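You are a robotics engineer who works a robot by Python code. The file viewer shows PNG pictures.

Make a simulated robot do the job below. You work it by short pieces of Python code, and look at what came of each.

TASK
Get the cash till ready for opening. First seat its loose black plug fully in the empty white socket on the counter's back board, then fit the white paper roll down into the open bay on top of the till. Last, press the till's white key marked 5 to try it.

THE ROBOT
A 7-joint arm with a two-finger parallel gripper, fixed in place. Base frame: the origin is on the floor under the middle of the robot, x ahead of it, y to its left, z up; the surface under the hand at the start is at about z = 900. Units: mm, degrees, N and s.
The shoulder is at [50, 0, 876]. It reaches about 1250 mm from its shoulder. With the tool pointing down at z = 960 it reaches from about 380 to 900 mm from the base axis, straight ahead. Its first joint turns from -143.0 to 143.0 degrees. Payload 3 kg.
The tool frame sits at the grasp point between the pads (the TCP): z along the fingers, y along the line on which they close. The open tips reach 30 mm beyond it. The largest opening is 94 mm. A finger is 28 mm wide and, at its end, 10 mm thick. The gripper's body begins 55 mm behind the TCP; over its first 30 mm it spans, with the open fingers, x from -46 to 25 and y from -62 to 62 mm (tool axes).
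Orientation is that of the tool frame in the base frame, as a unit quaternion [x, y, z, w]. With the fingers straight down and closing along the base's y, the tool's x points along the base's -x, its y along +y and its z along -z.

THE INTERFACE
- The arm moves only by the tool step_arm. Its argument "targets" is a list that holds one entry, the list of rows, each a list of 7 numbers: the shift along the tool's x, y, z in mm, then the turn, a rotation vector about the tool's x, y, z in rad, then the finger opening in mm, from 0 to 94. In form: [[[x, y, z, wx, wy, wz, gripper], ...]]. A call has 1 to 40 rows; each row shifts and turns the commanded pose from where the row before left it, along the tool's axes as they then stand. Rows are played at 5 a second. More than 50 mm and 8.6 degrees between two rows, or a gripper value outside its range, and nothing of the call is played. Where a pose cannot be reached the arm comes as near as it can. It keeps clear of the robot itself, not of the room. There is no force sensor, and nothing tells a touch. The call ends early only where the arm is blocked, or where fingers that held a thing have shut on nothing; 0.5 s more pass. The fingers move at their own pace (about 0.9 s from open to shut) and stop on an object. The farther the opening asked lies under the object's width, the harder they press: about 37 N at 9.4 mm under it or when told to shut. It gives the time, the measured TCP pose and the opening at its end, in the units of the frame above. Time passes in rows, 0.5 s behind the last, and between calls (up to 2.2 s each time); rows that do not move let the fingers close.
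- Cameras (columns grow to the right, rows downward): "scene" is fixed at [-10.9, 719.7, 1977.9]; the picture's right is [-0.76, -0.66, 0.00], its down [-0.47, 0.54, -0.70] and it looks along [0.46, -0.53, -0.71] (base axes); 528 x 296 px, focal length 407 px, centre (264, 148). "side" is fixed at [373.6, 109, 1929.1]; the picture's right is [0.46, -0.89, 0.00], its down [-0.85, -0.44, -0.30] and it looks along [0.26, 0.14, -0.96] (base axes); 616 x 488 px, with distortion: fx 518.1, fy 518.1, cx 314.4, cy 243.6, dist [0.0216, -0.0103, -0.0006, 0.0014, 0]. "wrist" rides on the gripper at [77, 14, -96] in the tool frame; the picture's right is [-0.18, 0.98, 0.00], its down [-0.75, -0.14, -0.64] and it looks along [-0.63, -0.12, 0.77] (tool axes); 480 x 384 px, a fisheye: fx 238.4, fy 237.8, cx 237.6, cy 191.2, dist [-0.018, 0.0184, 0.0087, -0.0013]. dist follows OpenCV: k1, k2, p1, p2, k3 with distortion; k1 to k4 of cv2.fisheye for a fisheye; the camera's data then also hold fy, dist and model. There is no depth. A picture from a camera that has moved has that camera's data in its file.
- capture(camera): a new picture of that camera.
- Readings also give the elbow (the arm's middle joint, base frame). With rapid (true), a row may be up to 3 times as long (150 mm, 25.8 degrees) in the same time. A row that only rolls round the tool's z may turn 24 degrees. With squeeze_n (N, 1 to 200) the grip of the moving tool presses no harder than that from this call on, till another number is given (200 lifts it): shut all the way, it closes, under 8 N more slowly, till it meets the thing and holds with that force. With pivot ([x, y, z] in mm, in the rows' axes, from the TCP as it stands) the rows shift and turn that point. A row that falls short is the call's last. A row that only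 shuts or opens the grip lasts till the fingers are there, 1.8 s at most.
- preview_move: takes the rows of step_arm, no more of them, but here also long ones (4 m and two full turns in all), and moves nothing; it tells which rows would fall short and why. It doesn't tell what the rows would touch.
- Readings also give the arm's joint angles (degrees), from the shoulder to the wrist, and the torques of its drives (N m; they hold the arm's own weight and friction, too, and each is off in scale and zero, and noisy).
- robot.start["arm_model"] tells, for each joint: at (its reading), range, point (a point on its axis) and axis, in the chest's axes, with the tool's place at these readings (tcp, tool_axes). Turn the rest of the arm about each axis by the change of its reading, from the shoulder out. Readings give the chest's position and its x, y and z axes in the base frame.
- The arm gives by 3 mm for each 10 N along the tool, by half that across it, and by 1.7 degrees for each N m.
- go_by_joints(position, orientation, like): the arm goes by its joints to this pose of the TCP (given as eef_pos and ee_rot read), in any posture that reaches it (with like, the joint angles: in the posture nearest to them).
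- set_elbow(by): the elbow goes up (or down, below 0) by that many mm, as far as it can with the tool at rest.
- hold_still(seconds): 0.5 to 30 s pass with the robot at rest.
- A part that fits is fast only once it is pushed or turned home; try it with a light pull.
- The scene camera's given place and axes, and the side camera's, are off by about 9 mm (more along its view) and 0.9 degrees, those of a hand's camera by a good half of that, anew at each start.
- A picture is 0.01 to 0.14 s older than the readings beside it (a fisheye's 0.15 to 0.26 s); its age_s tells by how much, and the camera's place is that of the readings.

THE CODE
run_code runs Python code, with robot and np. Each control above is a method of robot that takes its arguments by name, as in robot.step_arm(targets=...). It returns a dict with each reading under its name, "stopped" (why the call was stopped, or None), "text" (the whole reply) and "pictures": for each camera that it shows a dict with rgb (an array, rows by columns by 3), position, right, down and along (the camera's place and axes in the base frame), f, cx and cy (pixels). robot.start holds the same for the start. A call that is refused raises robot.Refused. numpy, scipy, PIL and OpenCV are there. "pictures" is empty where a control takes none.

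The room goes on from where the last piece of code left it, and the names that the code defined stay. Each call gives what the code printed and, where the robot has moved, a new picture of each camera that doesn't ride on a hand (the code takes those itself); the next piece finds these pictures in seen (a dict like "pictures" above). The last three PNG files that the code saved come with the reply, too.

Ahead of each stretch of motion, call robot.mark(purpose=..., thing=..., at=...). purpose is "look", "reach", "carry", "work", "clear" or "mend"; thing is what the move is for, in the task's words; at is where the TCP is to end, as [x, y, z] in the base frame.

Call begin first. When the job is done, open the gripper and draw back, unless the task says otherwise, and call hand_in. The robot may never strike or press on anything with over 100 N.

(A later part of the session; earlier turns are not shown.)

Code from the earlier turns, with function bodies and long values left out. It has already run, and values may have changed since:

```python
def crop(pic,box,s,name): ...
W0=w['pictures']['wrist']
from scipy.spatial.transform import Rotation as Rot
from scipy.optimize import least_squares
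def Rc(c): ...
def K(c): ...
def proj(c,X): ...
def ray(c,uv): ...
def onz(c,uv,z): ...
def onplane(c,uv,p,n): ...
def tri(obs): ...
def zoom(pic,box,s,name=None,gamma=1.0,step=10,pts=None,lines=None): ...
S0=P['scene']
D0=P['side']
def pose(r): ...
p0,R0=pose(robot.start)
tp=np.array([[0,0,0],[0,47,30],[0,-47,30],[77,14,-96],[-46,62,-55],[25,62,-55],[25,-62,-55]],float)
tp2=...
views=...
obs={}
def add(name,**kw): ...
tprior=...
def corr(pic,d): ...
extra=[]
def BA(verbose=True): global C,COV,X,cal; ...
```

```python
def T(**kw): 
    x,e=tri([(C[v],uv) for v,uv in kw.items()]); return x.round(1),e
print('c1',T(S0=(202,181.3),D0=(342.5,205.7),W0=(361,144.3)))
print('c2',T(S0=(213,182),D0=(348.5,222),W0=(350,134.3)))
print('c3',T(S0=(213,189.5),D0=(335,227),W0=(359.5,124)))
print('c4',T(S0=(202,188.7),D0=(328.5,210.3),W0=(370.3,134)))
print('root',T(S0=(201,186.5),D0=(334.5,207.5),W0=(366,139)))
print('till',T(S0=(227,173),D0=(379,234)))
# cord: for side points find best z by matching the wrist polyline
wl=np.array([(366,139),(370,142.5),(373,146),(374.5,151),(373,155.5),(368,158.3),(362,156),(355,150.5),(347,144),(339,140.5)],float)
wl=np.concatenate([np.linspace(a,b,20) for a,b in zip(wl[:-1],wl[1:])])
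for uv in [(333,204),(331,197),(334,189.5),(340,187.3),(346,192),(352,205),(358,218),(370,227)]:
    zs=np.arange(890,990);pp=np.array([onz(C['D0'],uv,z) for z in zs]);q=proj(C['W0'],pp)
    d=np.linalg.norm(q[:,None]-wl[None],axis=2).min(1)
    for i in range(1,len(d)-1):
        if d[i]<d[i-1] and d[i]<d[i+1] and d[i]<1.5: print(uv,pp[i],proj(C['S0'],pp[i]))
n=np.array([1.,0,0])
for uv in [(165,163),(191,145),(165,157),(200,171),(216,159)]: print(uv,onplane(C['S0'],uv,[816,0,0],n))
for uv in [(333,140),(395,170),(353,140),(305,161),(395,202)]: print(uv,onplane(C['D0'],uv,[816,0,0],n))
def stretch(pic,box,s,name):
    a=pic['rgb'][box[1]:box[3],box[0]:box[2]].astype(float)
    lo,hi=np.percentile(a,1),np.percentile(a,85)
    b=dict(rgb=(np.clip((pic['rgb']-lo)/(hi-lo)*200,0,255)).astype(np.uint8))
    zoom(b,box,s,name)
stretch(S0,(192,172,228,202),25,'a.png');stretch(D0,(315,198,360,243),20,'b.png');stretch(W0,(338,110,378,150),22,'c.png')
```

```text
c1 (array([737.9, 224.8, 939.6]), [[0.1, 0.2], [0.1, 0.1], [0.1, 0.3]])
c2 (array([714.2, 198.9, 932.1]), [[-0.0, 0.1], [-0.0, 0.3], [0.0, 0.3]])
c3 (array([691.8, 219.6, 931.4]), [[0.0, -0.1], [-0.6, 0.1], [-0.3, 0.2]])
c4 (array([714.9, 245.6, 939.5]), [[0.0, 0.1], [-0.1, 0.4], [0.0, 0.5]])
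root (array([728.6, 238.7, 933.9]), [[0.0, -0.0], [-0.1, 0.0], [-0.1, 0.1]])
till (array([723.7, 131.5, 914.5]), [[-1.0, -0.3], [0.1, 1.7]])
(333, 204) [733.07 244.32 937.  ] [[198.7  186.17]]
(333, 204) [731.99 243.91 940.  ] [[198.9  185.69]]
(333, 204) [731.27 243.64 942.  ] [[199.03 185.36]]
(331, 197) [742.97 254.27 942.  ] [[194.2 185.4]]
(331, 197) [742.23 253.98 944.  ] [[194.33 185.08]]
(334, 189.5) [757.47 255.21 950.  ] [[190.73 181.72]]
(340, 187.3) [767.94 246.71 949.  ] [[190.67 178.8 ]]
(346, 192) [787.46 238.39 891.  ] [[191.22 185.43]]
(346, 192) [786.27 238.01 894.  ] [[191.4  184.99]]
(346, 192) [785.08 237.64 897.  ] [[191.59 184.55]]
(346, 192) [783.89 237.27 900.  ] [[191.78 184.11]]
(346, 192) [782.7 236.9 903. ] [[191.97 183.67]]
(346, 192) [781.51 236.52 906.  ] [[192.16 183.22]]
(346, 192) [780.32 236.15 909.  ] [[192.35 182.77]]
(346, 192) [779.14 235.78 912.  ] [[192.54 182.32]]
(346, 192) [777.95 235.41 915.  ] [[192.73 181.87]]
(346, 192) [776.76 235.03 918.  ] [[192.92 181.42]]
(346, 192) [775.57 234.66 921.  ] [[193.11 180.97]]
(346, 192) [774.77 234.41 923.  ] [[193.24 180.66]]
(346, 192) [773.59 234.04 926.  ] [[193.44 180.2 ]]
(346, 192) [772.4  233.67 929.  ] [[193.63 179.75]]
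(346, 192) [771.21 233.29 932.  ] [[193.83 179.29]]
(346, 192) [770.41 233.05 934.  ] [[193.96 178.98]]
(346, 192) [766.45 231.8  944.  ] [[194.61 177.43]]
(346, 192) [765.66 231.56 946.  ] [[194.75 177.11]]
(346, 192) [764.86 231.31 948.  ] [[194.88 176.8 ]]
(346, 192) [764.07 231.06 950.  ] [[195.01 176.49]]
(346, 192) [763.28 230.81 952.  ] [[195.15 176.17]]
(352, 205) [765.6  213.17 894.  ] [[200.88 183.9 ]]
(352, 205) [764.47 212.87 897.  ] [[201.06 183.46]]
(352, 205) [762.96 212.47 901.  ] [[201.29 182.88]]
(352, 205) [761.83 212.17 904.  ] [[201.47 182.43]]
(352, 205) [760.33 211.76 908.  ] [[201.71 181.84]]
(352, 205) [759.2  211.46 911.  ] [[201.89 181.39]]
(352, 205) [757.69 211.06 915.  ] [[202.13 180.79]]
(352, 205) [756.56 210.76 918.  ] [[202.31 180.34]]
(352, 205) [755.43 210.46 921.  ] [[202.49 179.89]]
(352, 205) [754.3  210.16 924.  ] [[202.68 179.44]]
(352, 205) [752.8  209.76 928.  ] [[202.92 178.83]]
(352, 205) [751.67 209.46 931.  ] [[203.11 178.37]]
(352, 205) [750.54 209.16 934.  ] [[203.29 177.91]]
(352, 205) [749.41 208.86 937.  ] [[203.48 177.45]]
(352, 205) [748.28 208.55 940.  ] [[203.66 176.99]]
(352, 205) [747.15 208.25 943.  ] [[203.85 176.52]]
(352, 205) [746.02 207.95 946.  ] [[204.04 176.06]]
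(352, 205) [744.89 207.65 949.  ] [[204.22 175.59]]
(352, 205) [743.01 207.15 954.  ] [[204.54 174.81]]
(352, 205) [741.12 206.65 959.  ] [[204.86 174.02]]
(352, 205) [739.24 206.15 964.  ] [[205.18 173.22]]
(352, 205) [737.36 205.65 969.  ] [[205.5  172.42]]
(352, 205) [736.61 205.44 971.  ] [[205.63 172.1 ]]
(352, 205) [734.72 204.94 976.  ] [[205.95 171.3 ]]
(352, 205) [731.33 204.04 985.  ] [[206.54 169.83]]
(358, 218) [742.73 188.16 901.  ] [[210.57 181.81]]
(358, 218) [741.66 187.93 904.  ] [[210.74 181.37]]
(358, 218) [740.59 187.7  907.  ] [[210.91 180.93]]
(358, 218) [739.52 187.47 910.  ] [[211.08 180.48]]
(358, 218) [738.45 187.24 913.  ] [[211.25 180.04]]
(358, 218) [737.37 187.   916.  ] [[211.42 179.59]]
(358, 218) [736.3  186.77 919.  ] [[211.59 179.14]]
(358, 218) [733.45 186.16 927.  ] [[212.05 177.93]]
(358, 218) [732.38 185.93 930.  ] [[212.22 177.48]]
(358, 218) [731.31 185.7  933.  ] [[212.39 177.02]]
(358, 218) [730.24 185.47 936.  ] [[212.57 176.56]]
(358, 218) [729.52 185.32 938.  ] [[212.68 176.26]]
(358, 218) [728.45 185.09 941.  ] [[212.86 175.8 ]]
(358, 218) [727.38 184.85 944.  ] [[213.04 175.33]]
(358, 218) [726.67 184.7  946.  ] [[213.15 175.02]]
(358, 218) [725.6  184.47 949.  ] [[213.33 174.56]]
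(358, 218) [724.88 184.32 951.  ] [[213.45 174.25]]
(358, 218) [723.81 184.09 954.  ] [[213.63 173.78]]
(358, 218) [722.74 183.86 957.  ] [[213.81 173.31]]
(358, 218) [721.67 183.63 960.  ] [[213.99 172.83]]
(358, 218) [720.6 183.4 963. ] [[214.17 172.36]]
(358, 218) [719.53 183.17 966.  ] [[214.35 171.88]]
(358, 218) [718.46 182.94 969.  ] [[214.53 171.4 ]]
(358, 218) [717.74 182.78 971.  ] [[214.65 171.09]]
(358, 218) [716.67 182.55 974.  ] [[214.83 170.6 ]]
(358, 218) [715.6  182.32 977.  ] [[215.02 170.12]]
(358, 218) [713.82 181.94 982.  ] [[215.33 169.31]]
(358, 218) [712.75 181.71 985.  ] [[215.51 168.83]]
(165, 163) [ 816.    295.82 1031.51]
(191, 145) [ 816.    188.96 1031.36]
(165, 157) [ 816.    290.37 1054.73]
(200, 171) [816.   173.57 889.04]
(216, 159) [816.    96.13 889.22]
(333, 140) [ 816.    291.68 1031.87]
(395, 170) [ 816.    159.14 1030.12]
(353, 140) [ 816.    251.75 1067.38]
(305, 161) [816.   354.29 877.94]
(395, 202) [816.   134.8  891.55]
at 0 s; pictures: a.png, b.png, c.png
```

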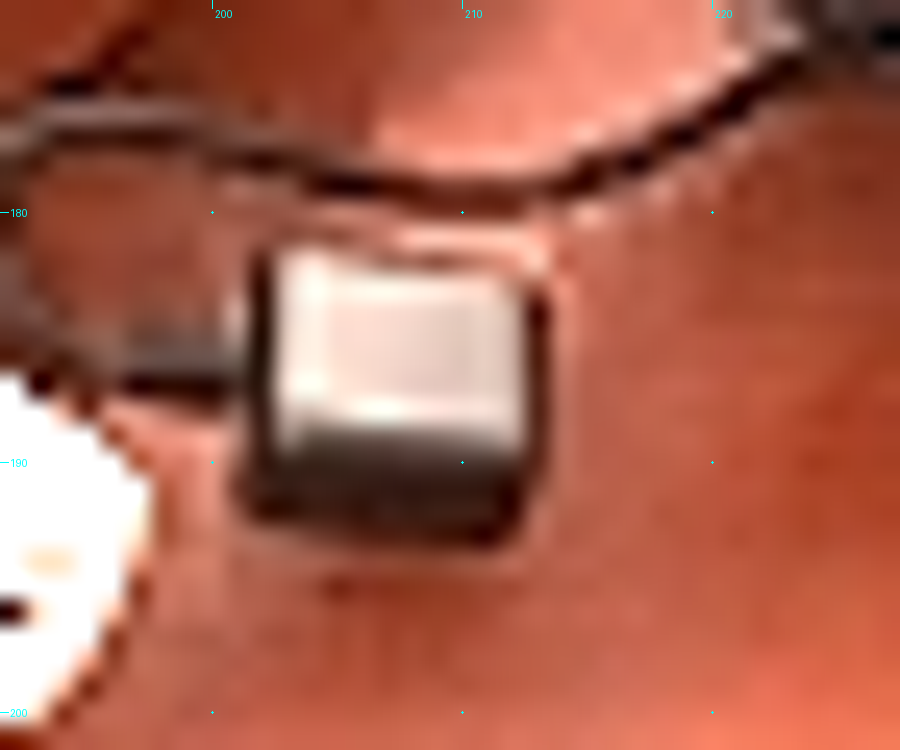

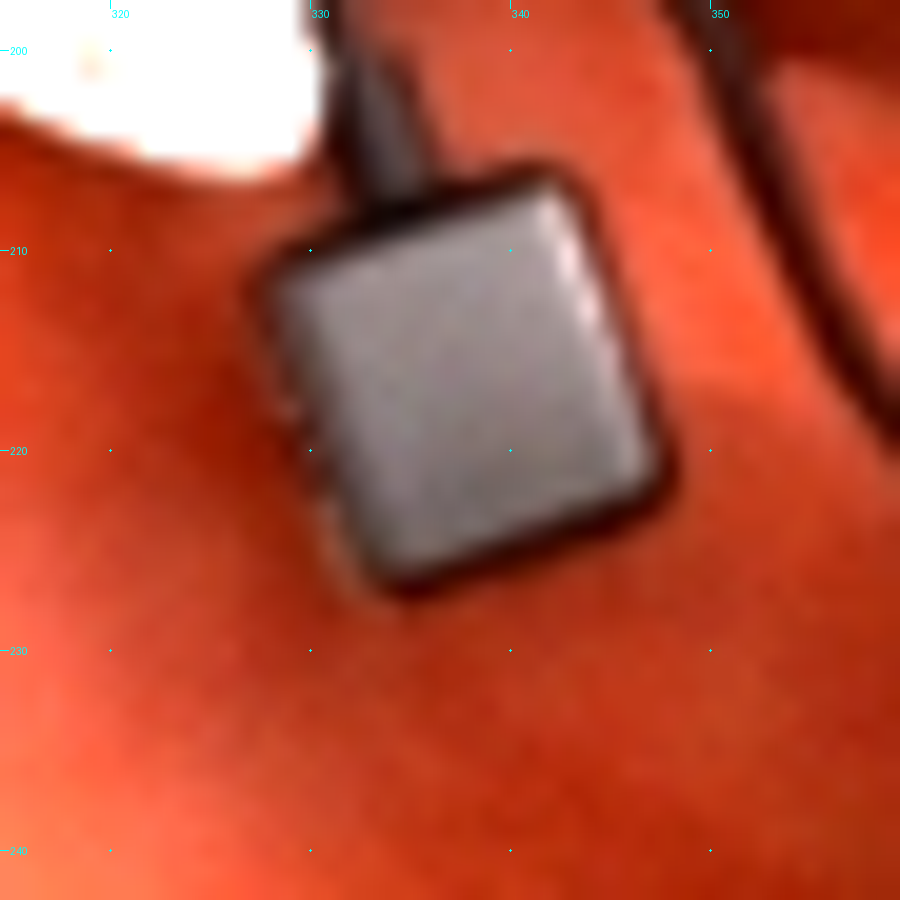

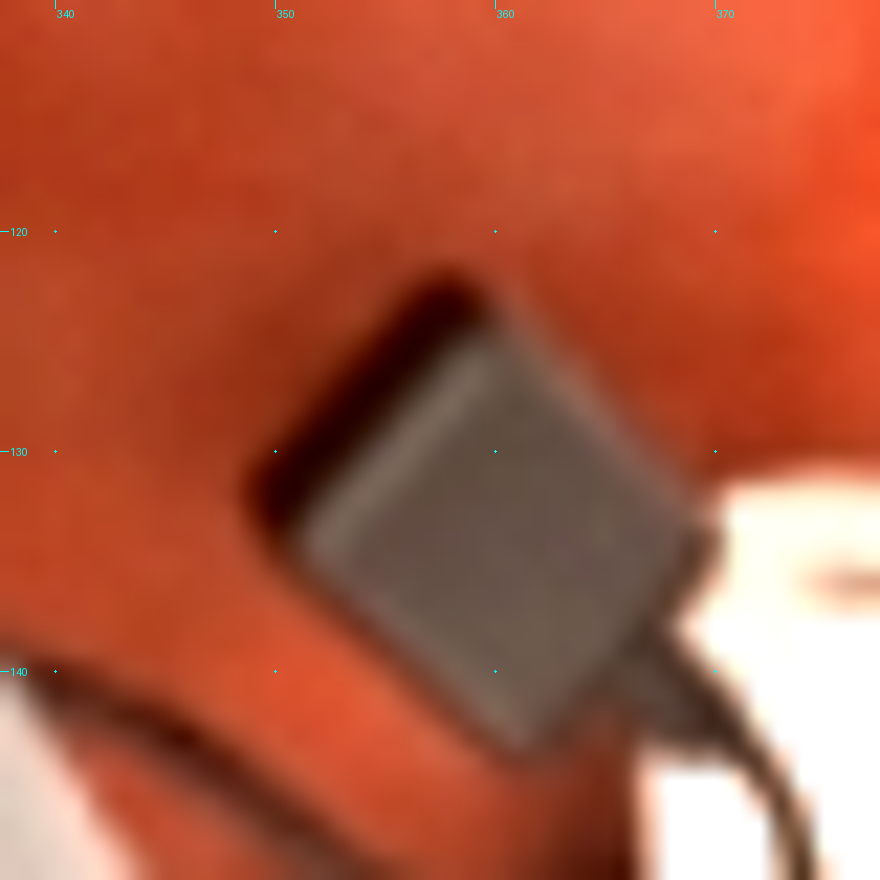

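```python
from scipy.interpolate import CubicSpline, PchipInterpolator
from scipy.spatial.transform import RotationSpline, Slerp
Rdown=np.diag([-1.,1,-1])
def ori(yaw=0,pitch=0,roll=0):
    # pitch>0: fingers lean toward tool -x (ahead at yaw 0)
    return (Rot.from_euler('z',yaw,degrees=True)*Rot.from_euler('y',-pitch,degrees=True)*Rot.from_euler('x',roll,degrees=True)).as_matrix()@Rdown
st=dict(p=p0.copy(),R=R0.copy(),g=94.,last=robot.start)
def plan(wps,g=None,v=40,w=7.5,ease=True,frm=None):
    s0=frm or st
    ps=np.array([s0['p']]+[np.array(a[0],float) for a in wps]);Rs=Rot.from_matrix([s0['R']]+[a[1] for a in wps])
    d=np.maximum(np.linalg.norm(np.diff(ps,axis=0),axis=1)/v,np.degrees((Rs[:-1].inv()*Rs[1:]).magnitude())/w)+1e-6
    t=np.r_[0,np.cumsum(d)];fp=PchipInterpolator(t,ps);fr=Slerp(t,Rs)
    n=max(1,int(np.ceil(t[-1]*(1.2 if ease else 1))));g=s0['g'] if g is None else g
    while True:
        wts=np.ones(n)
        if ease and n>=4: wts[[0,-1]]=.45;wts[[1,-2]]=.85
        ts=np.clip(np.cumsum(wts)/wts.sum()*t[-1],0,t[-1]);rows=[];p,R=s0['p'],s0['R'];path=[]
        for i,tt in enumerate(ts):
            q,Q=fp(tt),fr(tt).as_matrix()
            rows.append([*(R.T@(q-p)),*Rot.from_matrix(R.T@Q).as_rotvec(),g]);p,R=q,Q;path.append((p,R))
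        a=np.array(rows)
        if np.linalg.norm(a[:,:3],axis=1).max()<49.5 and np.degrees(np.linalg.norm(a[:,3:6],axis=1)).max()<8.5: return a.tolist(),path
        n+=1
def report(r):
    p,R=pose(r);st['last']=r
    print('t',r['time'],'stop',r['stopped'],'pos',p,'err',p-st['p'],'rot err',np.degrees(Rot.from_matrix(R@st['R'].T).as_rotvec()),'open',r['opening'])
    print(' q',r['joint angles'],'tq',r['joint torques'])
def go(wps,g=None,v=40,w=7.5,ease=True,**kw):
    rows,path=plan(wps,g,v,w,ease)
    r=robot.step_arm(targets=[rows],**kw)
    st['p'],st['R']=path[-1];st['g']=rows[-1][-1]
    report(r)
    if r['stopped']: print(r['text']);st['p'],st['R']=pose(r)
    return r
def prev(wps):
    rows=[];p,R=st['p'],st['R']
    for q,Q in wps:
        q=np.array(q,float);rows.append([*(R.T@(q-p)),*Rot.from_matrix(R.T@Q).as_rotvec(),st['g']]);p,R=q,Q
    r=robot.preview_move(targets=[np.array(rows).tolist()]);print(r['text']);return r
def snap(name,cam='wrist'):
    pic=robot.capture(camera=cam)['pictures'][cam];p,R=pose(st['last'])
    views[name]=dict(pic=pic,cam=cam,p=p,R=R);C[name]=corr(pic,cal[cam]);return pic
wp=[((610,215,1110),ori(0,12))]
r=prev(wp+[((640,245,975),ori(0,30))])
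print(r.keys())
robot.mark(purpose='reach',thing='black plug',at=[610,215,1110])
r=go(wp);print(r['pictures'].keys())
W1=snap('W1');crop(W1,(0,0,480,384),2,'a.png')
u=proj(C['W1'],X['plugtop'])[0].astype(int)
zoom(W1,(u[0]-50,u[1]-35,u[0]+70,u[1]+95),8,'b.png',0.7)
```

```text
every row is in reach
dict_keys(['stopped', 'text', 'every row is in reach', 'pictures'])
t 2.3 stop None pos [ 611.   214.8 1110.9] err [ 1.  -0.2  0.9] rot err [-0.11 -0.17 -0.01] open 94.0
 q [-13.8, 5.8, -8.7, 21.9, 13.5, 21.1, 15.9] tq [-0.05, -20.68, 3.77, -4.64, -0.16, 0.1, -0.08]
dict_keys([])
at 2 s; pictures: scene, side, a.png, b.png
```

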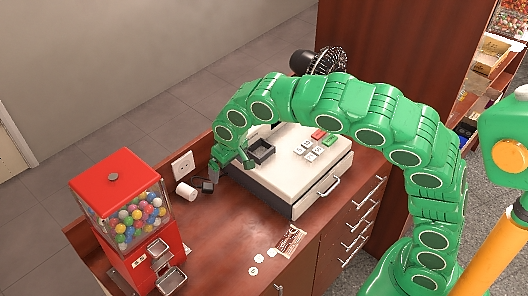

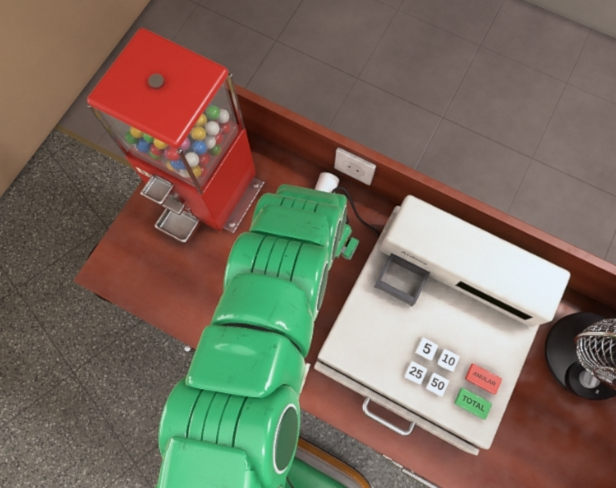

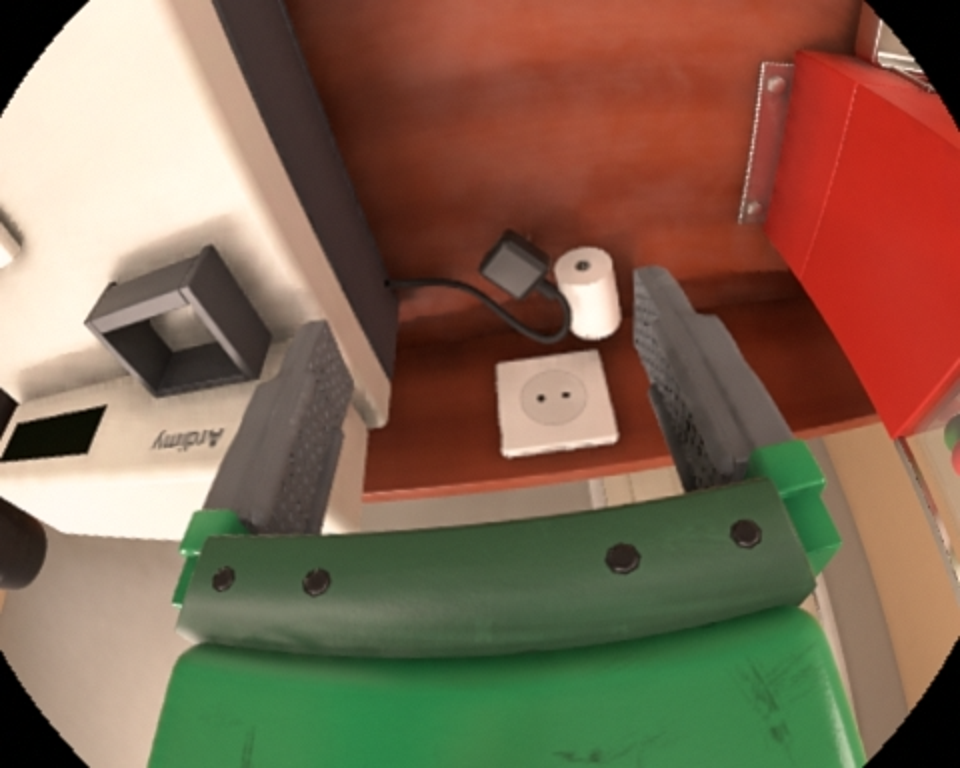

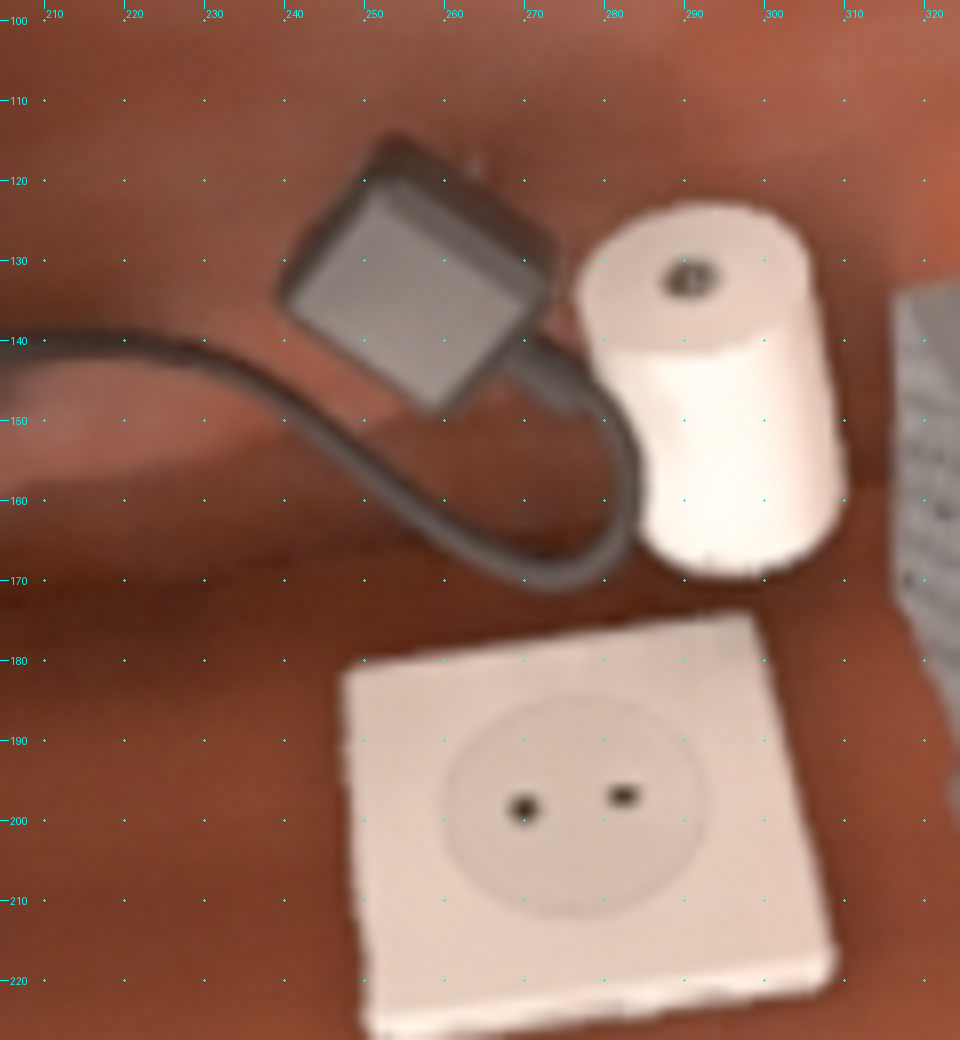

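```python
D1=seen['side'];S1=seen['scene']
stretch(W1,(232,105,287,155),18,'a.png')
zoom(W1,(0,110,150,240),7,'b.png')
zoom(D1,(365,240,475,400),6,'c.png')
def blob(pic,uv,r=4,dark=True):
    g=pic['rgb'].astype(float).mean(2);u,v=uv
    for i in range(4):
        ui,vi=int(round(u)),int(round(v));yy,xx=np.mgrid[vi-r-1:vi+r+2,ui-r-1:ui+r+2];a=g[yy,xx];d=np.hypot(xx-u,yy-v)
        bg=np.median(a[(d>r-.7)&(d<r+1)]);w=(bg-a) if dark else (a-bg);w=np.clip(w-0.15*w[d<r].max(),0,None)*(d<r)
        u,v=(w*xx).sum()/w.sum(),(w*yy).sum()/w.sum()
    return (round(float(u),2),round(float(v),2))
add('holeL',W1=blob(W1,(282.5,197)));add('holeR',W1=blob(W1,(270,198.6)))
add('plBL',W1=(298.8,173.6));add('plBR',W1=(247,181));add('plTL',W1=(309.5,216));add('plTR',W1=(250,224.3))
add('rollend',W1=blob(W1,(290.8,132.3),6));add('plugtop',W1=(256,134.8))
BA()
```

```text
cost 13.524743670385785 {'scene': array([-2.85, -1.3 ,  9.8 , -0.26, -1.5 , -0.12]), 'side': array([ 0.54, -0.16, -5.47, -0.49,  0.47, -0.07]), 'wrist': array([-2.95, -4.55,  1.79, -0.23, -0.04,  0.58])} [0.93 1.13 1.39 0.31 0.28 0.26]
holeL [806.  248.  979.5] [3.2 1.4 2.7] {'S0': 0.1, 'D0': 0.2, 'W0': 0.4, 'W1': 0.2}
holeR [806.4 229.3 979. ] [3.3 1.4 2.8] {'S0': 0.3, 'D0': 0.0, 'W1': 0.2}
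plBL [807.6 281.3 937.8] [3.5 1.5 3.2] {'S0': 0.1, 'D0': 0.2, 'W0': 0.4, 'W1': 0.2}
plBR [806.  196.6 938.3] [3.4 1.6 3.4] {'S0': 0.1, 'D0': 0.2, 'W1': 0.2}
plTL [ 807.6  280.7 1019. ] [3.1 1.4 2.4] {'S0': 0.4, 'D0': 0.5, 'W0': 0.6, 'W1': 0.4}
plTR [ 809.   195.5 1016.6] [3.  1.4 2.4] {'S0': 0.2, 'D0': 0.0, 'W1': 0.1}
rollend [733.9 274.  921. ] [3.2 1.4 3.4] {'S0': 0.2, 'D0': 0.4, 'W0': 0.2, 'W1': 0.5}
plugtop [715.5 223.5 937.4] [2.9 1.2 3.2] {'S0': 0.4, 'D0': 0.1, 'W0': 0.3, 'W1': 0.2}
k5 [ 540.6  -29.9 1029. ] [1.9 1.3 3.8] {'S0': 0.3, 'D0': 0.2, 'W0': 0.0}
k25 [ 495.1  -29.7 1030.1] [1.7 1.3 3.7] {'S0': 0.1, 'D0': 0.3, 'W0': 0.3}
k10 [ 538.9  -68.7 1032.9] [2.  1.7 4.4] {'S0': 0.1, 'W0': 0.0}
k50 [ 494.5  -68.1 1033.7] [1.8 1.6 4.1] {'S0': 0.3, 'W0': 0.1}
dispT [ 657.1  -26.  1083.7] [2.9 1.4 3.7] {'S0': 0.5, 'W0': 0.2}
dispB [ 658.8  -26.2 1047.4] [2.8 1.5 3.8] {'S0': 0.0, 'W0': 0.0}
bayFR [ 661.1   21.4 1045.4] [2.2 1.2 3. ] {'S0': 0.4, 'D0': 0.4, 'W0': 0.3}
bayFL [ 661.1   96.6 1046.2] [2.3 1.3 3.7] {'S0': 0.0, 'D0': 0.0}
bayNLb [ 597.2   97.2 1020.9] [2.  1.1 2.8] {'S0': 0.0, 'D0': 0.2, 'W0': 0.1}
bayNRb [ 596.1   22.4 1021.5] [2.2 1.2 3.5] {'S0': 0.2, 'W0': 0.1}
tLin [ 12.9 -47.1  30.1] [1.2 0.6 1.3] {'W0': 0.3, 'S0': 1.1}
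tLif [-12.4 -47.2  29.4] [1.3 0.6 1.3] {'W0': 0.3, 'S0': 0.4}
tRin [12.8 47.3 30. ] [1.1 0.6 1.3] {'W0': 0.3, 'S0': 0.3, 'D0': 0.1}
tRif [-13.2  47.1  29.5] [1.3 0.6 1.3] {'W0': 0.2}
tRon [12.1 56.5 30.3] [1.1 0.7 1.2] {'W0': 0.1, 'S0': 0.8, 'D0': 0.1}
tRof [-12.5  56.5  30. ] [1.8 1.  1.4] {'S0': 0.1}
at 2 s; pictures: a.png, b.png, c.png
```

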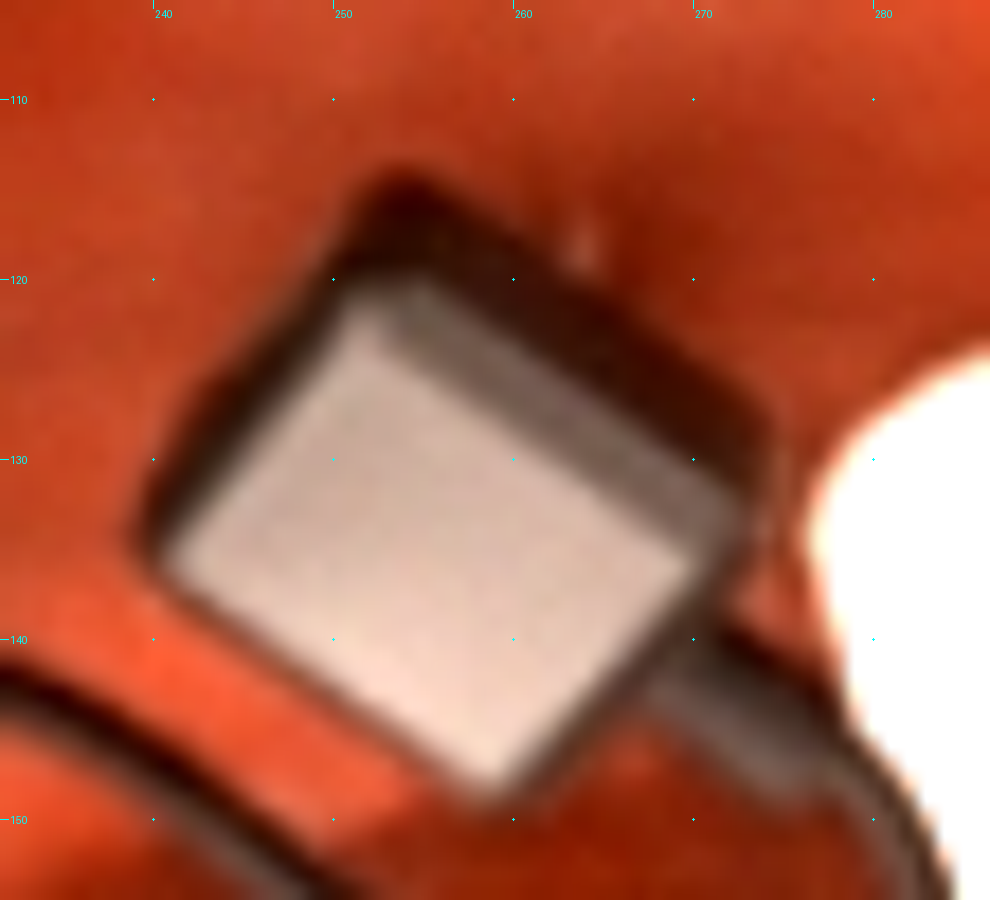

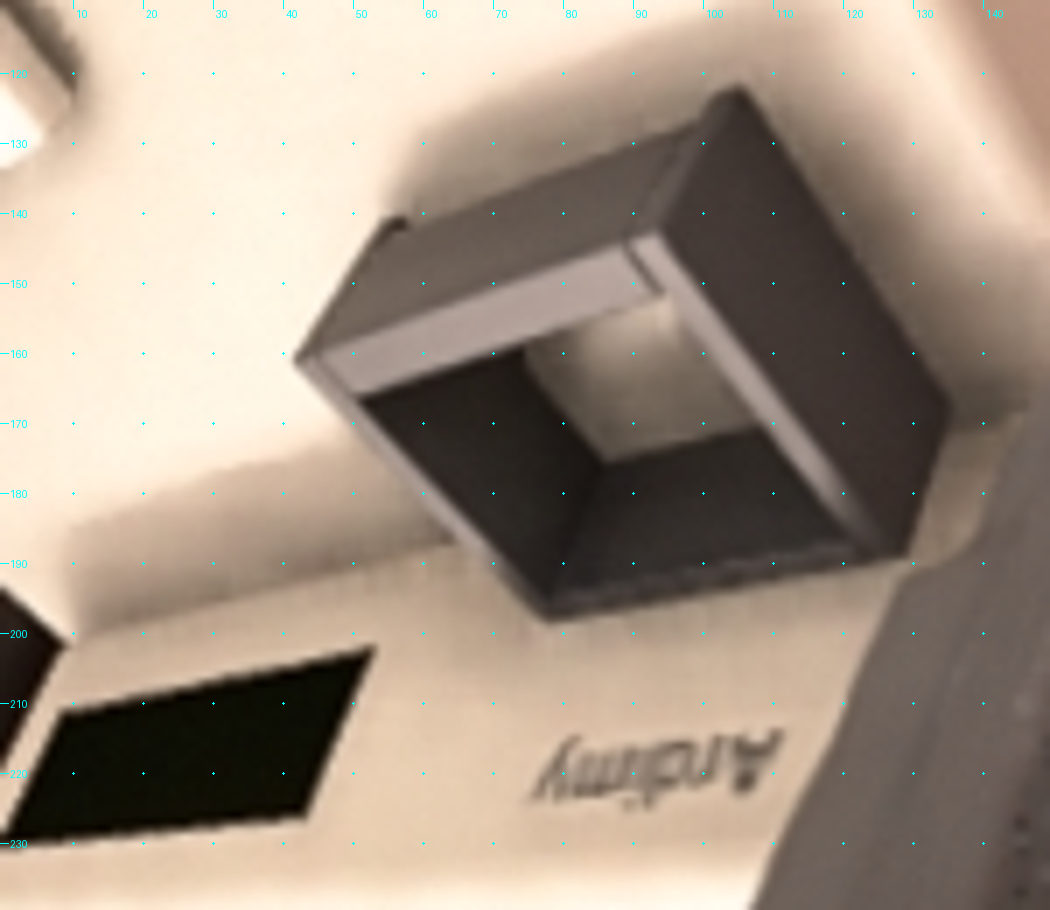

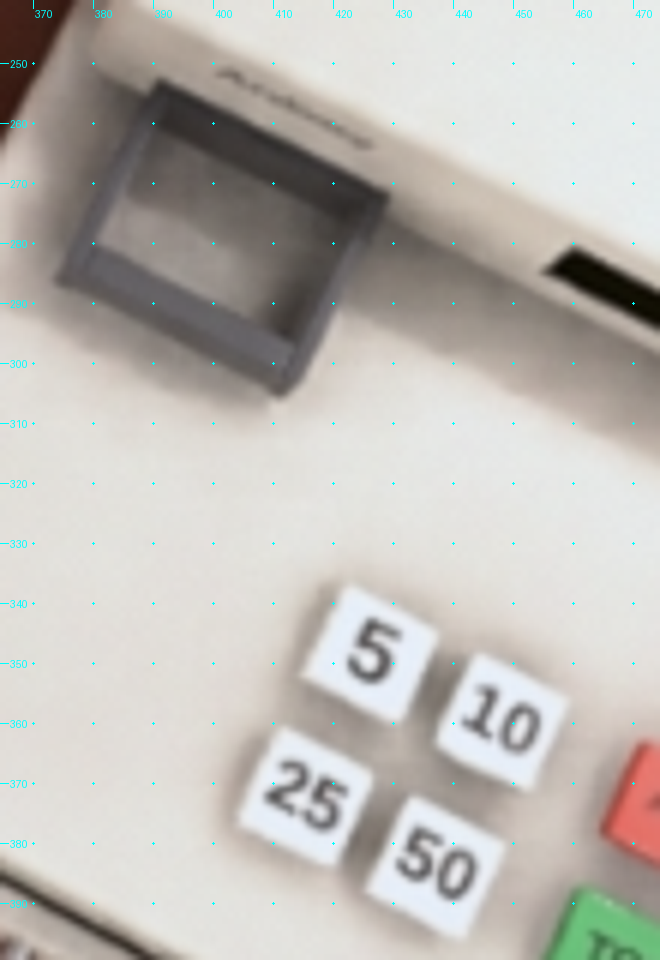

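```python
add('bayFR',W1=(77,198.8));add('bayFL',W1=(129,189));add('bayNLb',W1=(105.5,121.5));add('bayNRb',W1=(54.7,140.5),D0=(411.3,306))
add('dispT',W1=(43.3,226.3),D0=(460.3,280.3));add('dispB',W1=(53.3,201.7),D0=(455,284.5))
add('k10',D0=(448,359.8));add('k50',D0=(437.1,384))
add('cordtill',S0=(227,173),W1=(193.3,141.3))
add('pc1',S0=(202.5,181.8),D0=(342,206.3),W0=(361,143.8),W1=(258.7,149.3))
add('pc2',S0=(212.5,182.5),D0=(347.2,221),W0=(351,134.3),W1=(240.3,135.8))
add('pc3',S0=(212.3,188.7),D0=(335,225.7),W0=(359.7,125),W1=(251.5,121.8))
add('pc4',S0=(202.5,188),D0=(329.8,211.3),W0=(369.2,134.5),W1=(270,135.8))
extra[:]=[lambda X:[(X['holeL'][2]-X['holeR'][2])/.1,(X['k5'][2]-X['k10'][2])/.2,(X['k5'][2]-X['k25'][2])/.5,(X['k25'][2]-X['k50'][2])/.2,(X['plBL'][2]-X['plBR'][2])/.3,(X['plTL'][2]-X['plTR'][2])/.3,(X['bayFL'][2]-X['bayFR'][2])/.3,(X['bayNLb'][2]-X['bayNRb'][2])/.3]]
BA()
# cord spline fit
cur={'W1':[(193.3,141.3),(206,141.2),(217,140.2),(228,141.6),(238,146.3),(250,156),(262,165),(272,169.3),(280,167),(283.5,160),(281.5,152),(276,146.3),(269,141)],
'D0':[(378,233.5),(370,227),(363,222.5),(358,218),(352,205),(346,192),(340,187.3),(334,189.5),(331,197),(333,204)],
'S0':[(227,173),(220,176),(213,179),(205,178.3),(197,176),(192.3,177),(191,180),(192.5,183.7),(196,186),(201,186.5)]}
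cp0=np.array([X['cordtill'],(726,160,917),(737,190,922),(752,209,932),(765,231,945),(766,249,950),(752,256,948),(738,248,940),(728,238,935)],float)
def cs(x): return CubicSpline(np.r_[0,np.cumsum(np.linalg.norm(np.diff(cp0,axis=0),axis=1))],x.reshape(-1,3))
def rs(x):
    f=cs(x);pp=f(np.linspace(0,f.x[-1],600));r=[(x-cp0.ravel())/6,(x[:3]-cp0[0])]
    for v,L in cur.items():
        q=proj(C[v],pp);r.append(np.linalg.norm(q[None]-np.array(L)[:,None],axis=2).min(1)/.5)
    return np.concatenate(r)
s=least_squares(rs,cp0.ravel());f=cs(s.x);cord=f(np.linspace(0,f.x[-1],200));print(s.cost,s.x.reshape(-1,3),np.linalg.norm(np.diff(cord,axis=0),axis=1).sum())
def FK(q):
    q=np.radians(q);R=Rot.from_rotvec([0,0,-q[0]]).as_matrix();p=np.array([50,0,961.]);J=[]
    for ax,a,L in [(1,q[1],81.8)]*3+[(0,q[2],81.8)]*2+[(1,q[3],81.8)]*4+[(2,q[4],69)]+[(1,q[5],81.8)]*2+[(1,q[5],60),(2,q[6],135)]:
        J.append((p.copy(),R.copy()));c,s_=np.cos(a),np.sin(a);M=np.eye(3);i,j=(ax+1)%3,(ax+2)%3;M[i,i]=M[j,j]=c;M[j,i]=s_;M[i,j]=-s_
        R=R@M;p=p+R[:,2]*L
    return p,R,J
for r in (robot.start,st['last']):
    p,R,J=FK(r['joint angles']);print(p-pose(r)[0],np.degrees(Rot.from_matrix(R@pose(r)[1].T).as_rotvec()),J[8][0],r['elbow'])
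```

```text
cost 26.340477896870446 {'scene': array([-2.66, -1.35, 12.01, -0.27, -1.51, -0.09]), 'side': array([ 0.09,  1.35, -2.61, -0.43,  0.54, -0.17]), 'wrist': array([-2.6 , -4.53,  1.52, -0.27, -0.15,  0.38])} [0.78 1.08 1.37 0.29 0.21 0.2 ]
holeL [806.  247.6 979.1] [2.4 1.2 2.4] {'S0': 0.1, 'D0': 0.1, 'W0': 0.3, 'W1': 0.2}
holeR [806.  228.9 979.1] [2.4 1.2 2.4] {'S0': 0.3, 'D0': 0.1, 'W1': 0.1}
plBL [807.3 280.8 937.6] [2.6 1.4 2.7] {'S0': 0.1, 'D0': 0.2, 'W0': 0.4, 'W1': 0.3}
plBR [806.3 196.1 937.6] [2.5 1.3 2.7] {'S0': 0.1, 'D0': 0.2, 'W1': 0.2}
plTL [ 808.   280.6 1017.9] [2.4 1.3 2.2] {'S0': 0.5, 'D0': 0.7, 'W0': 0.8, 'W1': 0.4}
plTR [ 807.6  195.4 1017.8] [2.3 1.2 2.2] {'S0': 0.3, 'D0': 0.3, 'W1': 0.2}
rollend [734.1 273.4 920.2] [2.5 1.3 3. ] {'S0': 0.2, 'D0': 0.3, 'W0': 0.1, 'W1': 0.4}
plugtop [715.8 222.9 936.8] [2.3 1.1 2.8] {'S0': 0.4, 'D0': 0.1, 'W0': 0.3, 'W1': 0.2}
k5 [ 540.9  -30.2 1029.6] [1.7 1.1 2.6] {'S0': 0.4, 'D0': 0.3, 'W0': 0.3}
k25 [ 495.5  -30.2 1029.6] [1.6 1.1 2.6] {'S0': 0.2, 'D0': 0.2, 'W0': 0.1}
k10 [ 540.   -70.4 1029.6] [1.7 1.2 2.6] {'S0': 0.2, 'W0': 0.2, 'D0': 0.2}
k50 [ 495.1  -70.  1029.7] [1.7 1.2 2.6] {'S0': 0.4, 'W0': 0.3, 'D0': 0.3}
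dispT [ 660.1  -27.  1080.1] [1.5 1.  1.7] {'S0': 0.6, 'W0': 0.2, 'W1': 0.1, 'D0': 0.1}
dispB [ 660.7  -27.3 1044.6] [1.6 1.1 1.8] {'S0': 0.2, 'W0': 0.3, 'W1': 0.3, 'D0': 0.2}
bayFR [ 660.3   21.2 1047.6] [1.5 1.  1.6] {'S0': 0.7, 'D0': 0.4, 'W0': 0.5, 'W1': 0.1}
bayFL [ 660.7   96.4 1047.6] [1.6 1.  1.6] {'S0': 0.3, 'D0': 0.1, 'W1': 0.1}
bayNLb [ 598.2   96.6 1018.1] [1.5 0.9 1.6] {'S0': 0.4, 'D0': 0.1, 'W0': 0.5, 'W1': 0.3}
bayNRb [ 597.6   22.2 1017.9] [1.5 1.  1.6] {'S0': 0.6, 'W0': 0.3, 'W1': 0.7, 'D0': 0.2}
tLin [ 12.8 -47.2  30. ] [1.2 0.6 1.3] {'W0': 0.4, 'S0': 1.3}
tLif [-12.5 -47.3  29.3] [1.3 0.6 1.3] {'W0': 0.4, 'S0': 0.4}
tRin [12.9 47.3 30. ] [1.1 0.6 1.3] {'W0': 0.3, 'S0': 0.4, 'D0': 0.1}
tRif [-13.1  47.2  29.5] [1.3 0.6 1.3] {'W0': 0.3}
tRon [12.2 56.6 30.3] [1.1 0.7 1.2] {'W0': 0.1, 'S0': 0.9, 'D0': 0.1}
tRof [-12.5  56.5  30.1] [1.8 1.  1.4] {'S0': 0.2}
cordtill [716.6 134.4 924.9] [7.2 3.7 9.4] {'S0': 0.4, 'W1': 0.2}
pc1 [737.  223.9 942.5] [2.3 1.2 2.8] {'S0': 0.3, 'D0': 0.5, 'W0': 0.4, 'W1': 0.5}
pc2 [716.2 201.8 932.8] [2.3 1.1 2.8] {'S0': 0.4, 'D0': 0.3, 'W0': 0.4, 'W1': 0.1}
pc3 [695.2 220.2 934.1] [2.2 1.1 2.8] {'S0': 0.3, 'D0': 0.4, 'W0': 0.4, 'W1': 0.2}
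pc4 [715.6 241.5 943. ] [2.3 1.1 2.8] {'S0': 0.5, 'D0': 0.2, 'W0': 0.4, 'W1': 0.4}
8.222568967869888 [[716.61 134.26 924.81]
 [734.05 149.3  909.13]
 [737.85 188.   920.69]
 [752.4  209.75 938.03]
 [763.77 228.06 951.88]
 [765.37 246.58 957.79]
 [751.38 256.06 951.34]
 [737.29 247.46 941.02]
 [727.58 237.09 935.28]] 204.941180981875
[0.17 0.38 0.82] [-0.14 -0.2   0.1 ] [ 280.24   -6.56 1532.59] [277.0, -8.3, 1533.8]
[-1.54 -0.74 -0.49] [-0.17  0.09 -0.05] [ 319.65  156.08 1457.38] [321.4, 156.4, 1459.4]
at 2 s; pictures: none, as the robot has not moved
```

```python
lim=np.array(robot.start['arm_model']['range'])
def IK(p,R,q0,fix3=None,wq=0.02):
    def r(q):
        a,B,_=FK(q);o=[a-p,np.degrees(Rot.from_matrix(B@R.T).as_rotvec())*5,(q-q0)*wq]
        if fix3 is not None:o.append([(q[2]-fix3)*10])
        return np.concatenate(o)
    s=least_squares(r,np.clip(q0,lim[:,0]+.01,lim[:,1]-.01),bounds=(lim[:,0],lim[:,1]));return s.x,np.linalg.norm(s.fun[:6])
def Rins(th): return ori(0,90-th)@Rot.from_euler('z',180,degrees=True).as_matrix()
for th in (0,10,20):
  for x in (735,780):
    for j3 in (-10,-5,0,5,10):
        q,e=IK(np.array([x,238,982.]),Rins(th),np.array([-20,5,j3,35,0,-20,170.]),j3);print(th,x,q.round(0),round(e,1))
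# till side
for v,uv,z in [('W1',(140,0),900),('W1',(180,110),900),('W1',(199,160),900),('D0',(318,357),1018),('D0',(380,235),1018),('D0',(396,206),1018),('S0',(292,220),900)]: print(v,onz(C[v],uv,z))
```

```text
0 735 [-32.  14.  -9.  31.  51. -23. 172.] 49.0
0 735 [-33.  13.  -4.  32.  42. -25. 172.] 34.0
0 735 [-33.  13.   1.  33.  33. -28. 172.] 15.5
0 735 [-33.  13.   5.  34.  26. -29. 171.] 0.0
0 735 [-33.  13.  10.  34.  20. -30. 164.] 0.0
0 780 [-27.  15.  -9.  29.  47. -22. 172.] 38.5
0 780 [-29.  14.  -4.  30.  38. -24. 172.] 24.8
0 780 [-29.  14.   0.  31.  30. -26. 172.] 7.7
0 780 [-31.  14.   5.  31.  24. -28. 169.] 0.0
0 780 [-32.  14.  10.  31.  18. -28. 163.] 0.0
10 735 [-30.  12.  -9.  31.  49. -18. 172.] 33.9
10 735 [-31.  12.  -4.  32.  41. -21. 172.] 19.5
10 735 [-31.  12.   0.  33.  33. -23. 172.] 2.3
10 735 [-32.  12.   5.  33.  29. -24. 166.] 0.0
10 735 [-33.  11.  10.  33.  24. -25. 160.] 0.0
10 780 [-25.  13.  -9.  29.  46. -18. 172.] 24.9
10 780 [-27.  13.  -5.  30.  38. -20. 172.] 11.6
10 780 [-28.  13.   0.  31.  31. -21. 171.] 0.0
10 780 [-30.  13.   5.  31.  27. -22. 165.] 0.0
10 780 [-32.  13.  10.  31.  23. -23. 159.] 0.0
20 735 [-27.  11. -10.  31.  47. -14. 172.] 18.3
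20 735 [-28.  11.  -5.  32.  40. -16. 172.] 4.4
20 735 [-30.  11.   0.  32.  36. -17. 167.] 0.0
20 735 [-31.  11.   5.  32.  34. -19. 160.] 0.0
20 735 [-33.  10.  10.  32.  31. -20. 154.] 0.0
20 780 [-23.  12. -10.  29.  44. -13. 172.] 10.4
20 780 [-25.  12.  -5.  30.  38. -15. 171.] 0.0
20 780 [-27.  12.   0.  30.  35. -16. 165.] 0.0
20 780 [-30.  12.   5.  30.  33. -17. 158.] 0.0
20 780 [-32.  12.  10.  30.  30. -18. 152.] 0.0
W1 [514.37 128.55 900.  ]
W1 [675.49 125.06 900.  ]
W1 [778.04 121.88 900.  ]
D0 [ 441.59  127.45 1018.  ]
D0 [ 691.2   128.28 1018.  ]
D0 [ 757.    126.46 1018.  ]
S0 [438.01 123.4  900.  ]
at 2 s; pictures: none, as the robot has not moved
```

```python
ny=np.array([0,1.,0])
print(onplane(C['S0'],(227,173),[0,124,0],ny),onplane(C['W1'],(193.3,141.3),[0,124,0],ny))
camT=R0.T@(C['W0']['position']-p0);camR=Rc(C['W0'])@R0;print(camT,camR)
def boxlines(c0,A,lo,hi):
    L=[]
    for i in range(3):
        j,k=(i+1)%3,(i+2)%3
        for a in (lo[j],hi[j]):
            for b in (lo[k],hi[k]):
                P_=np.zeros((8,3));P_[:,i]=np.linspace(lo[i],hi[i],8);P_[:,j]=a;P_[:,k]=b;L.append(c0+P_@A)
    return L
camN=R0.T@(W0['position']-p0);camRN=Rc(W0)@R0
Ls=boxlines(camN,camRN,(-15,-15,-25),(15,15,0))+boxlines(np.zeros(3),np.eye(3),(-27,-55,-110),(27,55,-55))
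p1,R1=pose(st['last'])
zoom(S0,(270,45,340,120),13,'a.png',0.8,lines=[proj(C['S0'],p0+l@R0.T) for l in Ls])
zoom(D0,(395,255,495,405),6,'b.png',0.8,lines=[proj(C['D0'],p0+l@R0.T) for l in Ls])
zoom(S1,(195,110,280,190),12,'c.png',0.8,lines=[proj(C['S0'],p1+l@R1.T) for l in Ls])
```

```text
[729.15 124.   904.36] [739.64 124.   895.74]
[ 80.19  12.94 -91.82] [[-0.19  0.98 -0.  ]
 [-0.75 -0.15 -0.65]
 [-0.64 -0.12  0.76]]
at 2 s; pictures: a.png, b.png, c.png
```

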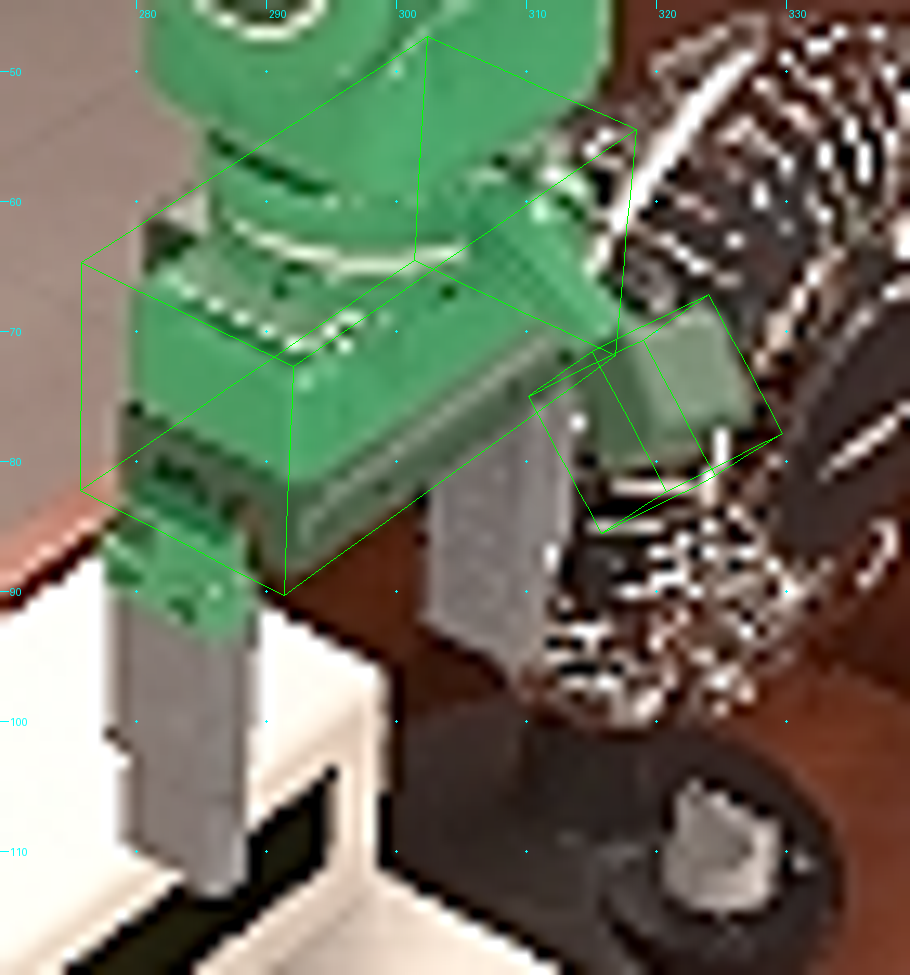

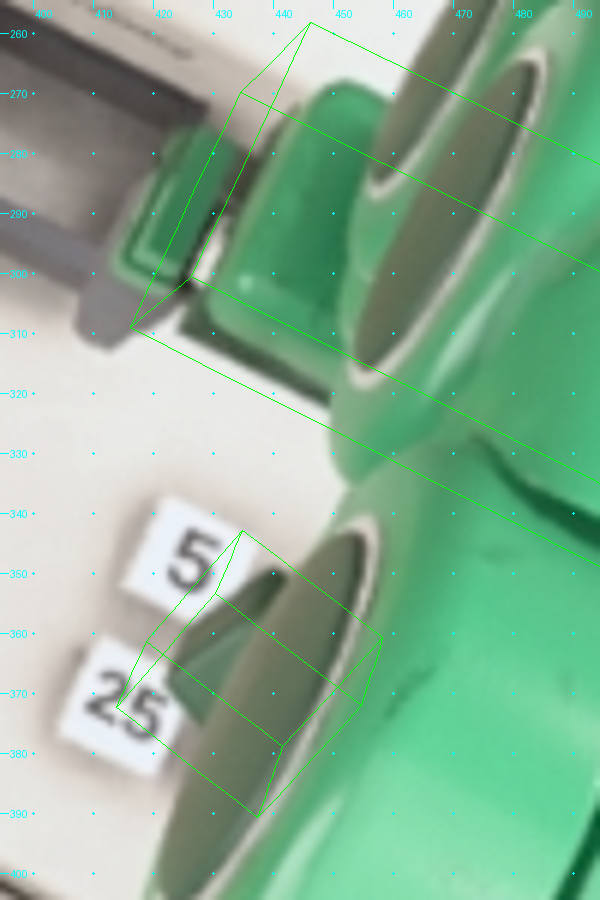

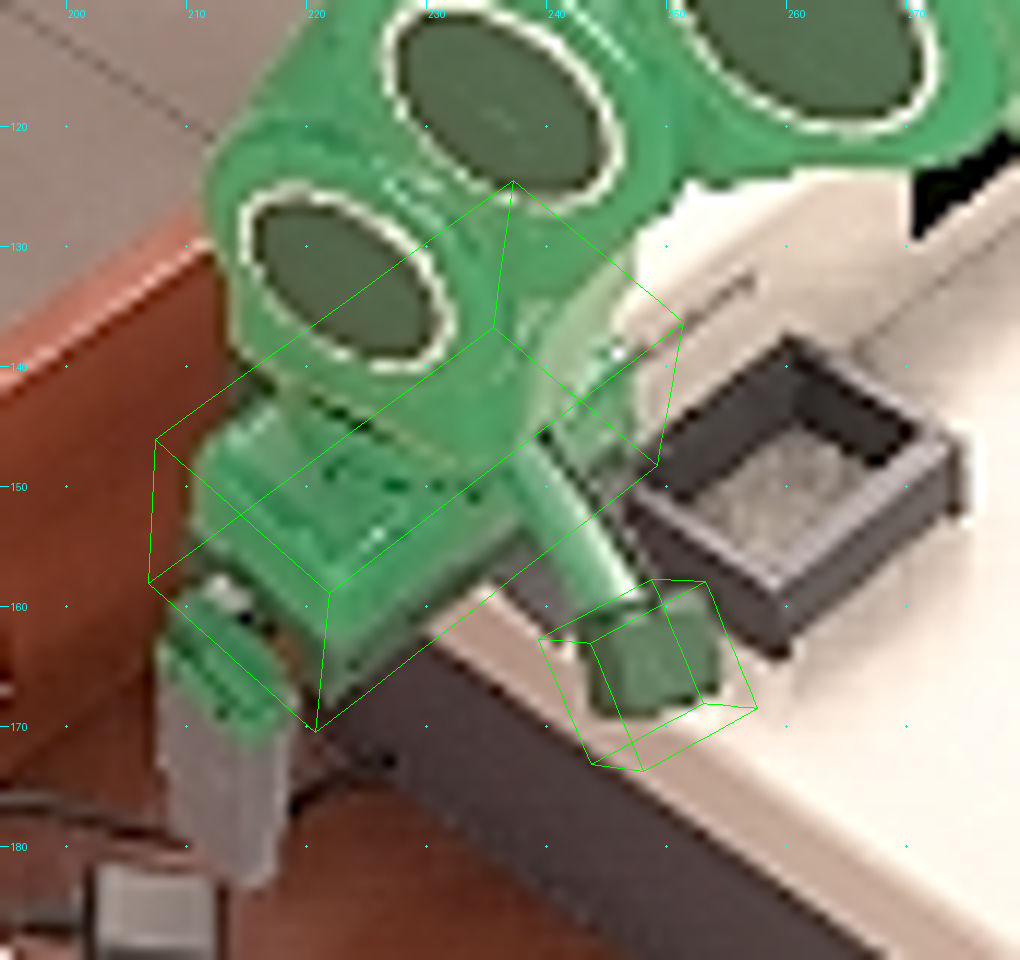

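```python
for uv in [(399,197),(402,240),(424,196)]: print('tower',onz(C['D0'],uv,1095))
print(onplane(C['S0'],(239,141),[661,0,0],np.array([1.,0,0])))
OB={'till':((435,-190,900),(762,128.5,1019)),'tower':((660,-180,1018),(760,120,1098)),'bay':((597,21,1018),(661,97,1048)),'board':((816,-600,880),(840,700,1033)),'plate':((806,195,937),(816,281,1020)),'counter':((380,-600,800),(840,700,900)),'roll':((733,250,900),(793,298,943)),'gum':((480,420,900),(760,650,1330))}
def handpts(g):
    d={'cam':np.concatenate(boxlines(camN,camRN,(-12,-12,-25),(12,12,0))),
    'body':np.concatenate(boxlines(np.zeros(3),np.eye(3),(-25,-50,-110),(25,50,-55))+boxlines(np.zeros(3),np.eye(3),(-46,-30,-90),(-25,30,-55))),
    'fing':np.concatenate(sum([boxlines(np.zeros(3),np.diag([1,s,1]),(-14,g/2,-55),(14,g/2+10,30))+boxlines(np.zeros(3),np.diag([1,s,1]),(-15,g/2,-55),(15,g/2+15,5)) for s in(1,-1)],[]))}
    return d
def clear(p,R,g,q=None,skip=(),thr=25):
    d={k:p+v@R.T for k,v in handpts(g).items()}
    if q is not None:
        J=FK(q)[2];an=np.linspace(0,6.28,16);pts=[]
        for i in (10,11,12):
            for y in(-58,0,58): pts.append(J[i][0]+np.c_[42*np.cos(an),y+0*an,42*np.sin(an)]@J[i][1].T)
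        pts.append(J[13][0]+np.concatenate(boxlines(np.zeros(3),np.eye(3),(-36,-45,-40),(36,45,-5)))@J[13][1].T)
        d['wrist']=np.concatenate(pts)
    out={}
    for k,v in d.items():
        for n,(lo,hi) in OB.items():
            if n in skip: continue
            e=np.maximum(np.array(lo)-v,v-np.array(hi));s=np.linalg.norm(np.clip(e,0,None),axis=1)+np.minimum(e.max(1),0)
            if s.min()<thr: out[k+'-'+n]=round(float(s.min()),1)
    return out
qn=np.array(st['last']['joint angles'])
for pit in (14,18,22,26):
    R=ori(44,pit);p=np.array([716,222,938])-14*R[:,2];q,e=IK(p,R,qn);print(pit,q.round(0),clear(p,R,42,q))
wp=[((672,238,1010),ori(8,17))]
print(clear(np.array(wp[0][0]),wp[0][1],60))
robot.mark(purpose='reach',thing='black plug',at=[672,238,1010])
r=go(wp,g=60)
W2=snap('W2');crop(W2,(0,0,480,384),2,'a.png')
u=proj(C['W2'],X['plugtop'])[0].astype(int)
zoom(W2,(u[0]-40,u[1]-50,u[0]+50,u[1]+35),11,'b.png',0.7)
u=proj(C['W2'],X['holeL'])[0].astype(int)
zoom(W2,(u[0]-80,u[1]-120,u[0]+60,u[1]+55),6,'c.png',1)
```

```text
tower [ 742.04  127.39 1095.  ]
tower [ 673.64   89.86 1095.  ]
tower [ 763.97   89.86 1095.  ]
[ 661.    116.73 1098.88]
14 [-19.  13.   3.  21.   2.  15. -31.] {'cam-till': 13.6, 'fing-counter': 19.1, 'fing-roll': 19.0, 'wrist-tower': 9.2}
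18 [-21.  12.   6.  22.  -1.  13. -32.] {'cam-till': 4.6, 'body-till': 20.6, 'body-tower': 22.9, 'fing-counter': 18.5, 'fing-roll': 18.5, 'wrist-tower': 2.9}
22 [-22.  11.   9.  23.  -3.  11. -32.] {'cam-till': 0.4, 'body-till': 15.5, 'body-tower': 17.7, 'fing-counter': 17.9, 'fing-roll': 17.9, 'wrist-tower': -1.7}
26 [-22.  11.  11.  24.  -7.   9. -32.] {'cam-till': -2.9, 'body-till': 10.4, 'body-tower': 12.7, 'fing-counter': 17.5, 'fing-roll': 17.5, 'wrist-tower': -4.5}
{}
t 3.8 stop None pos [ 674.1  236.7 1010.4] err [ 2.1 -1.3  0.4] rot err [-0.26 -0.07 -0.04] open 59.9
 q [-15.5, 9.3, -7.5, 22.7, 11.8, 14.8, 9.3] tq [-0.31, -23.69, 3.08, -4.3, -0.03, -0.05, -0.08]
at 4 s; pictures: scene, side, a.png, b.png, c.png
```

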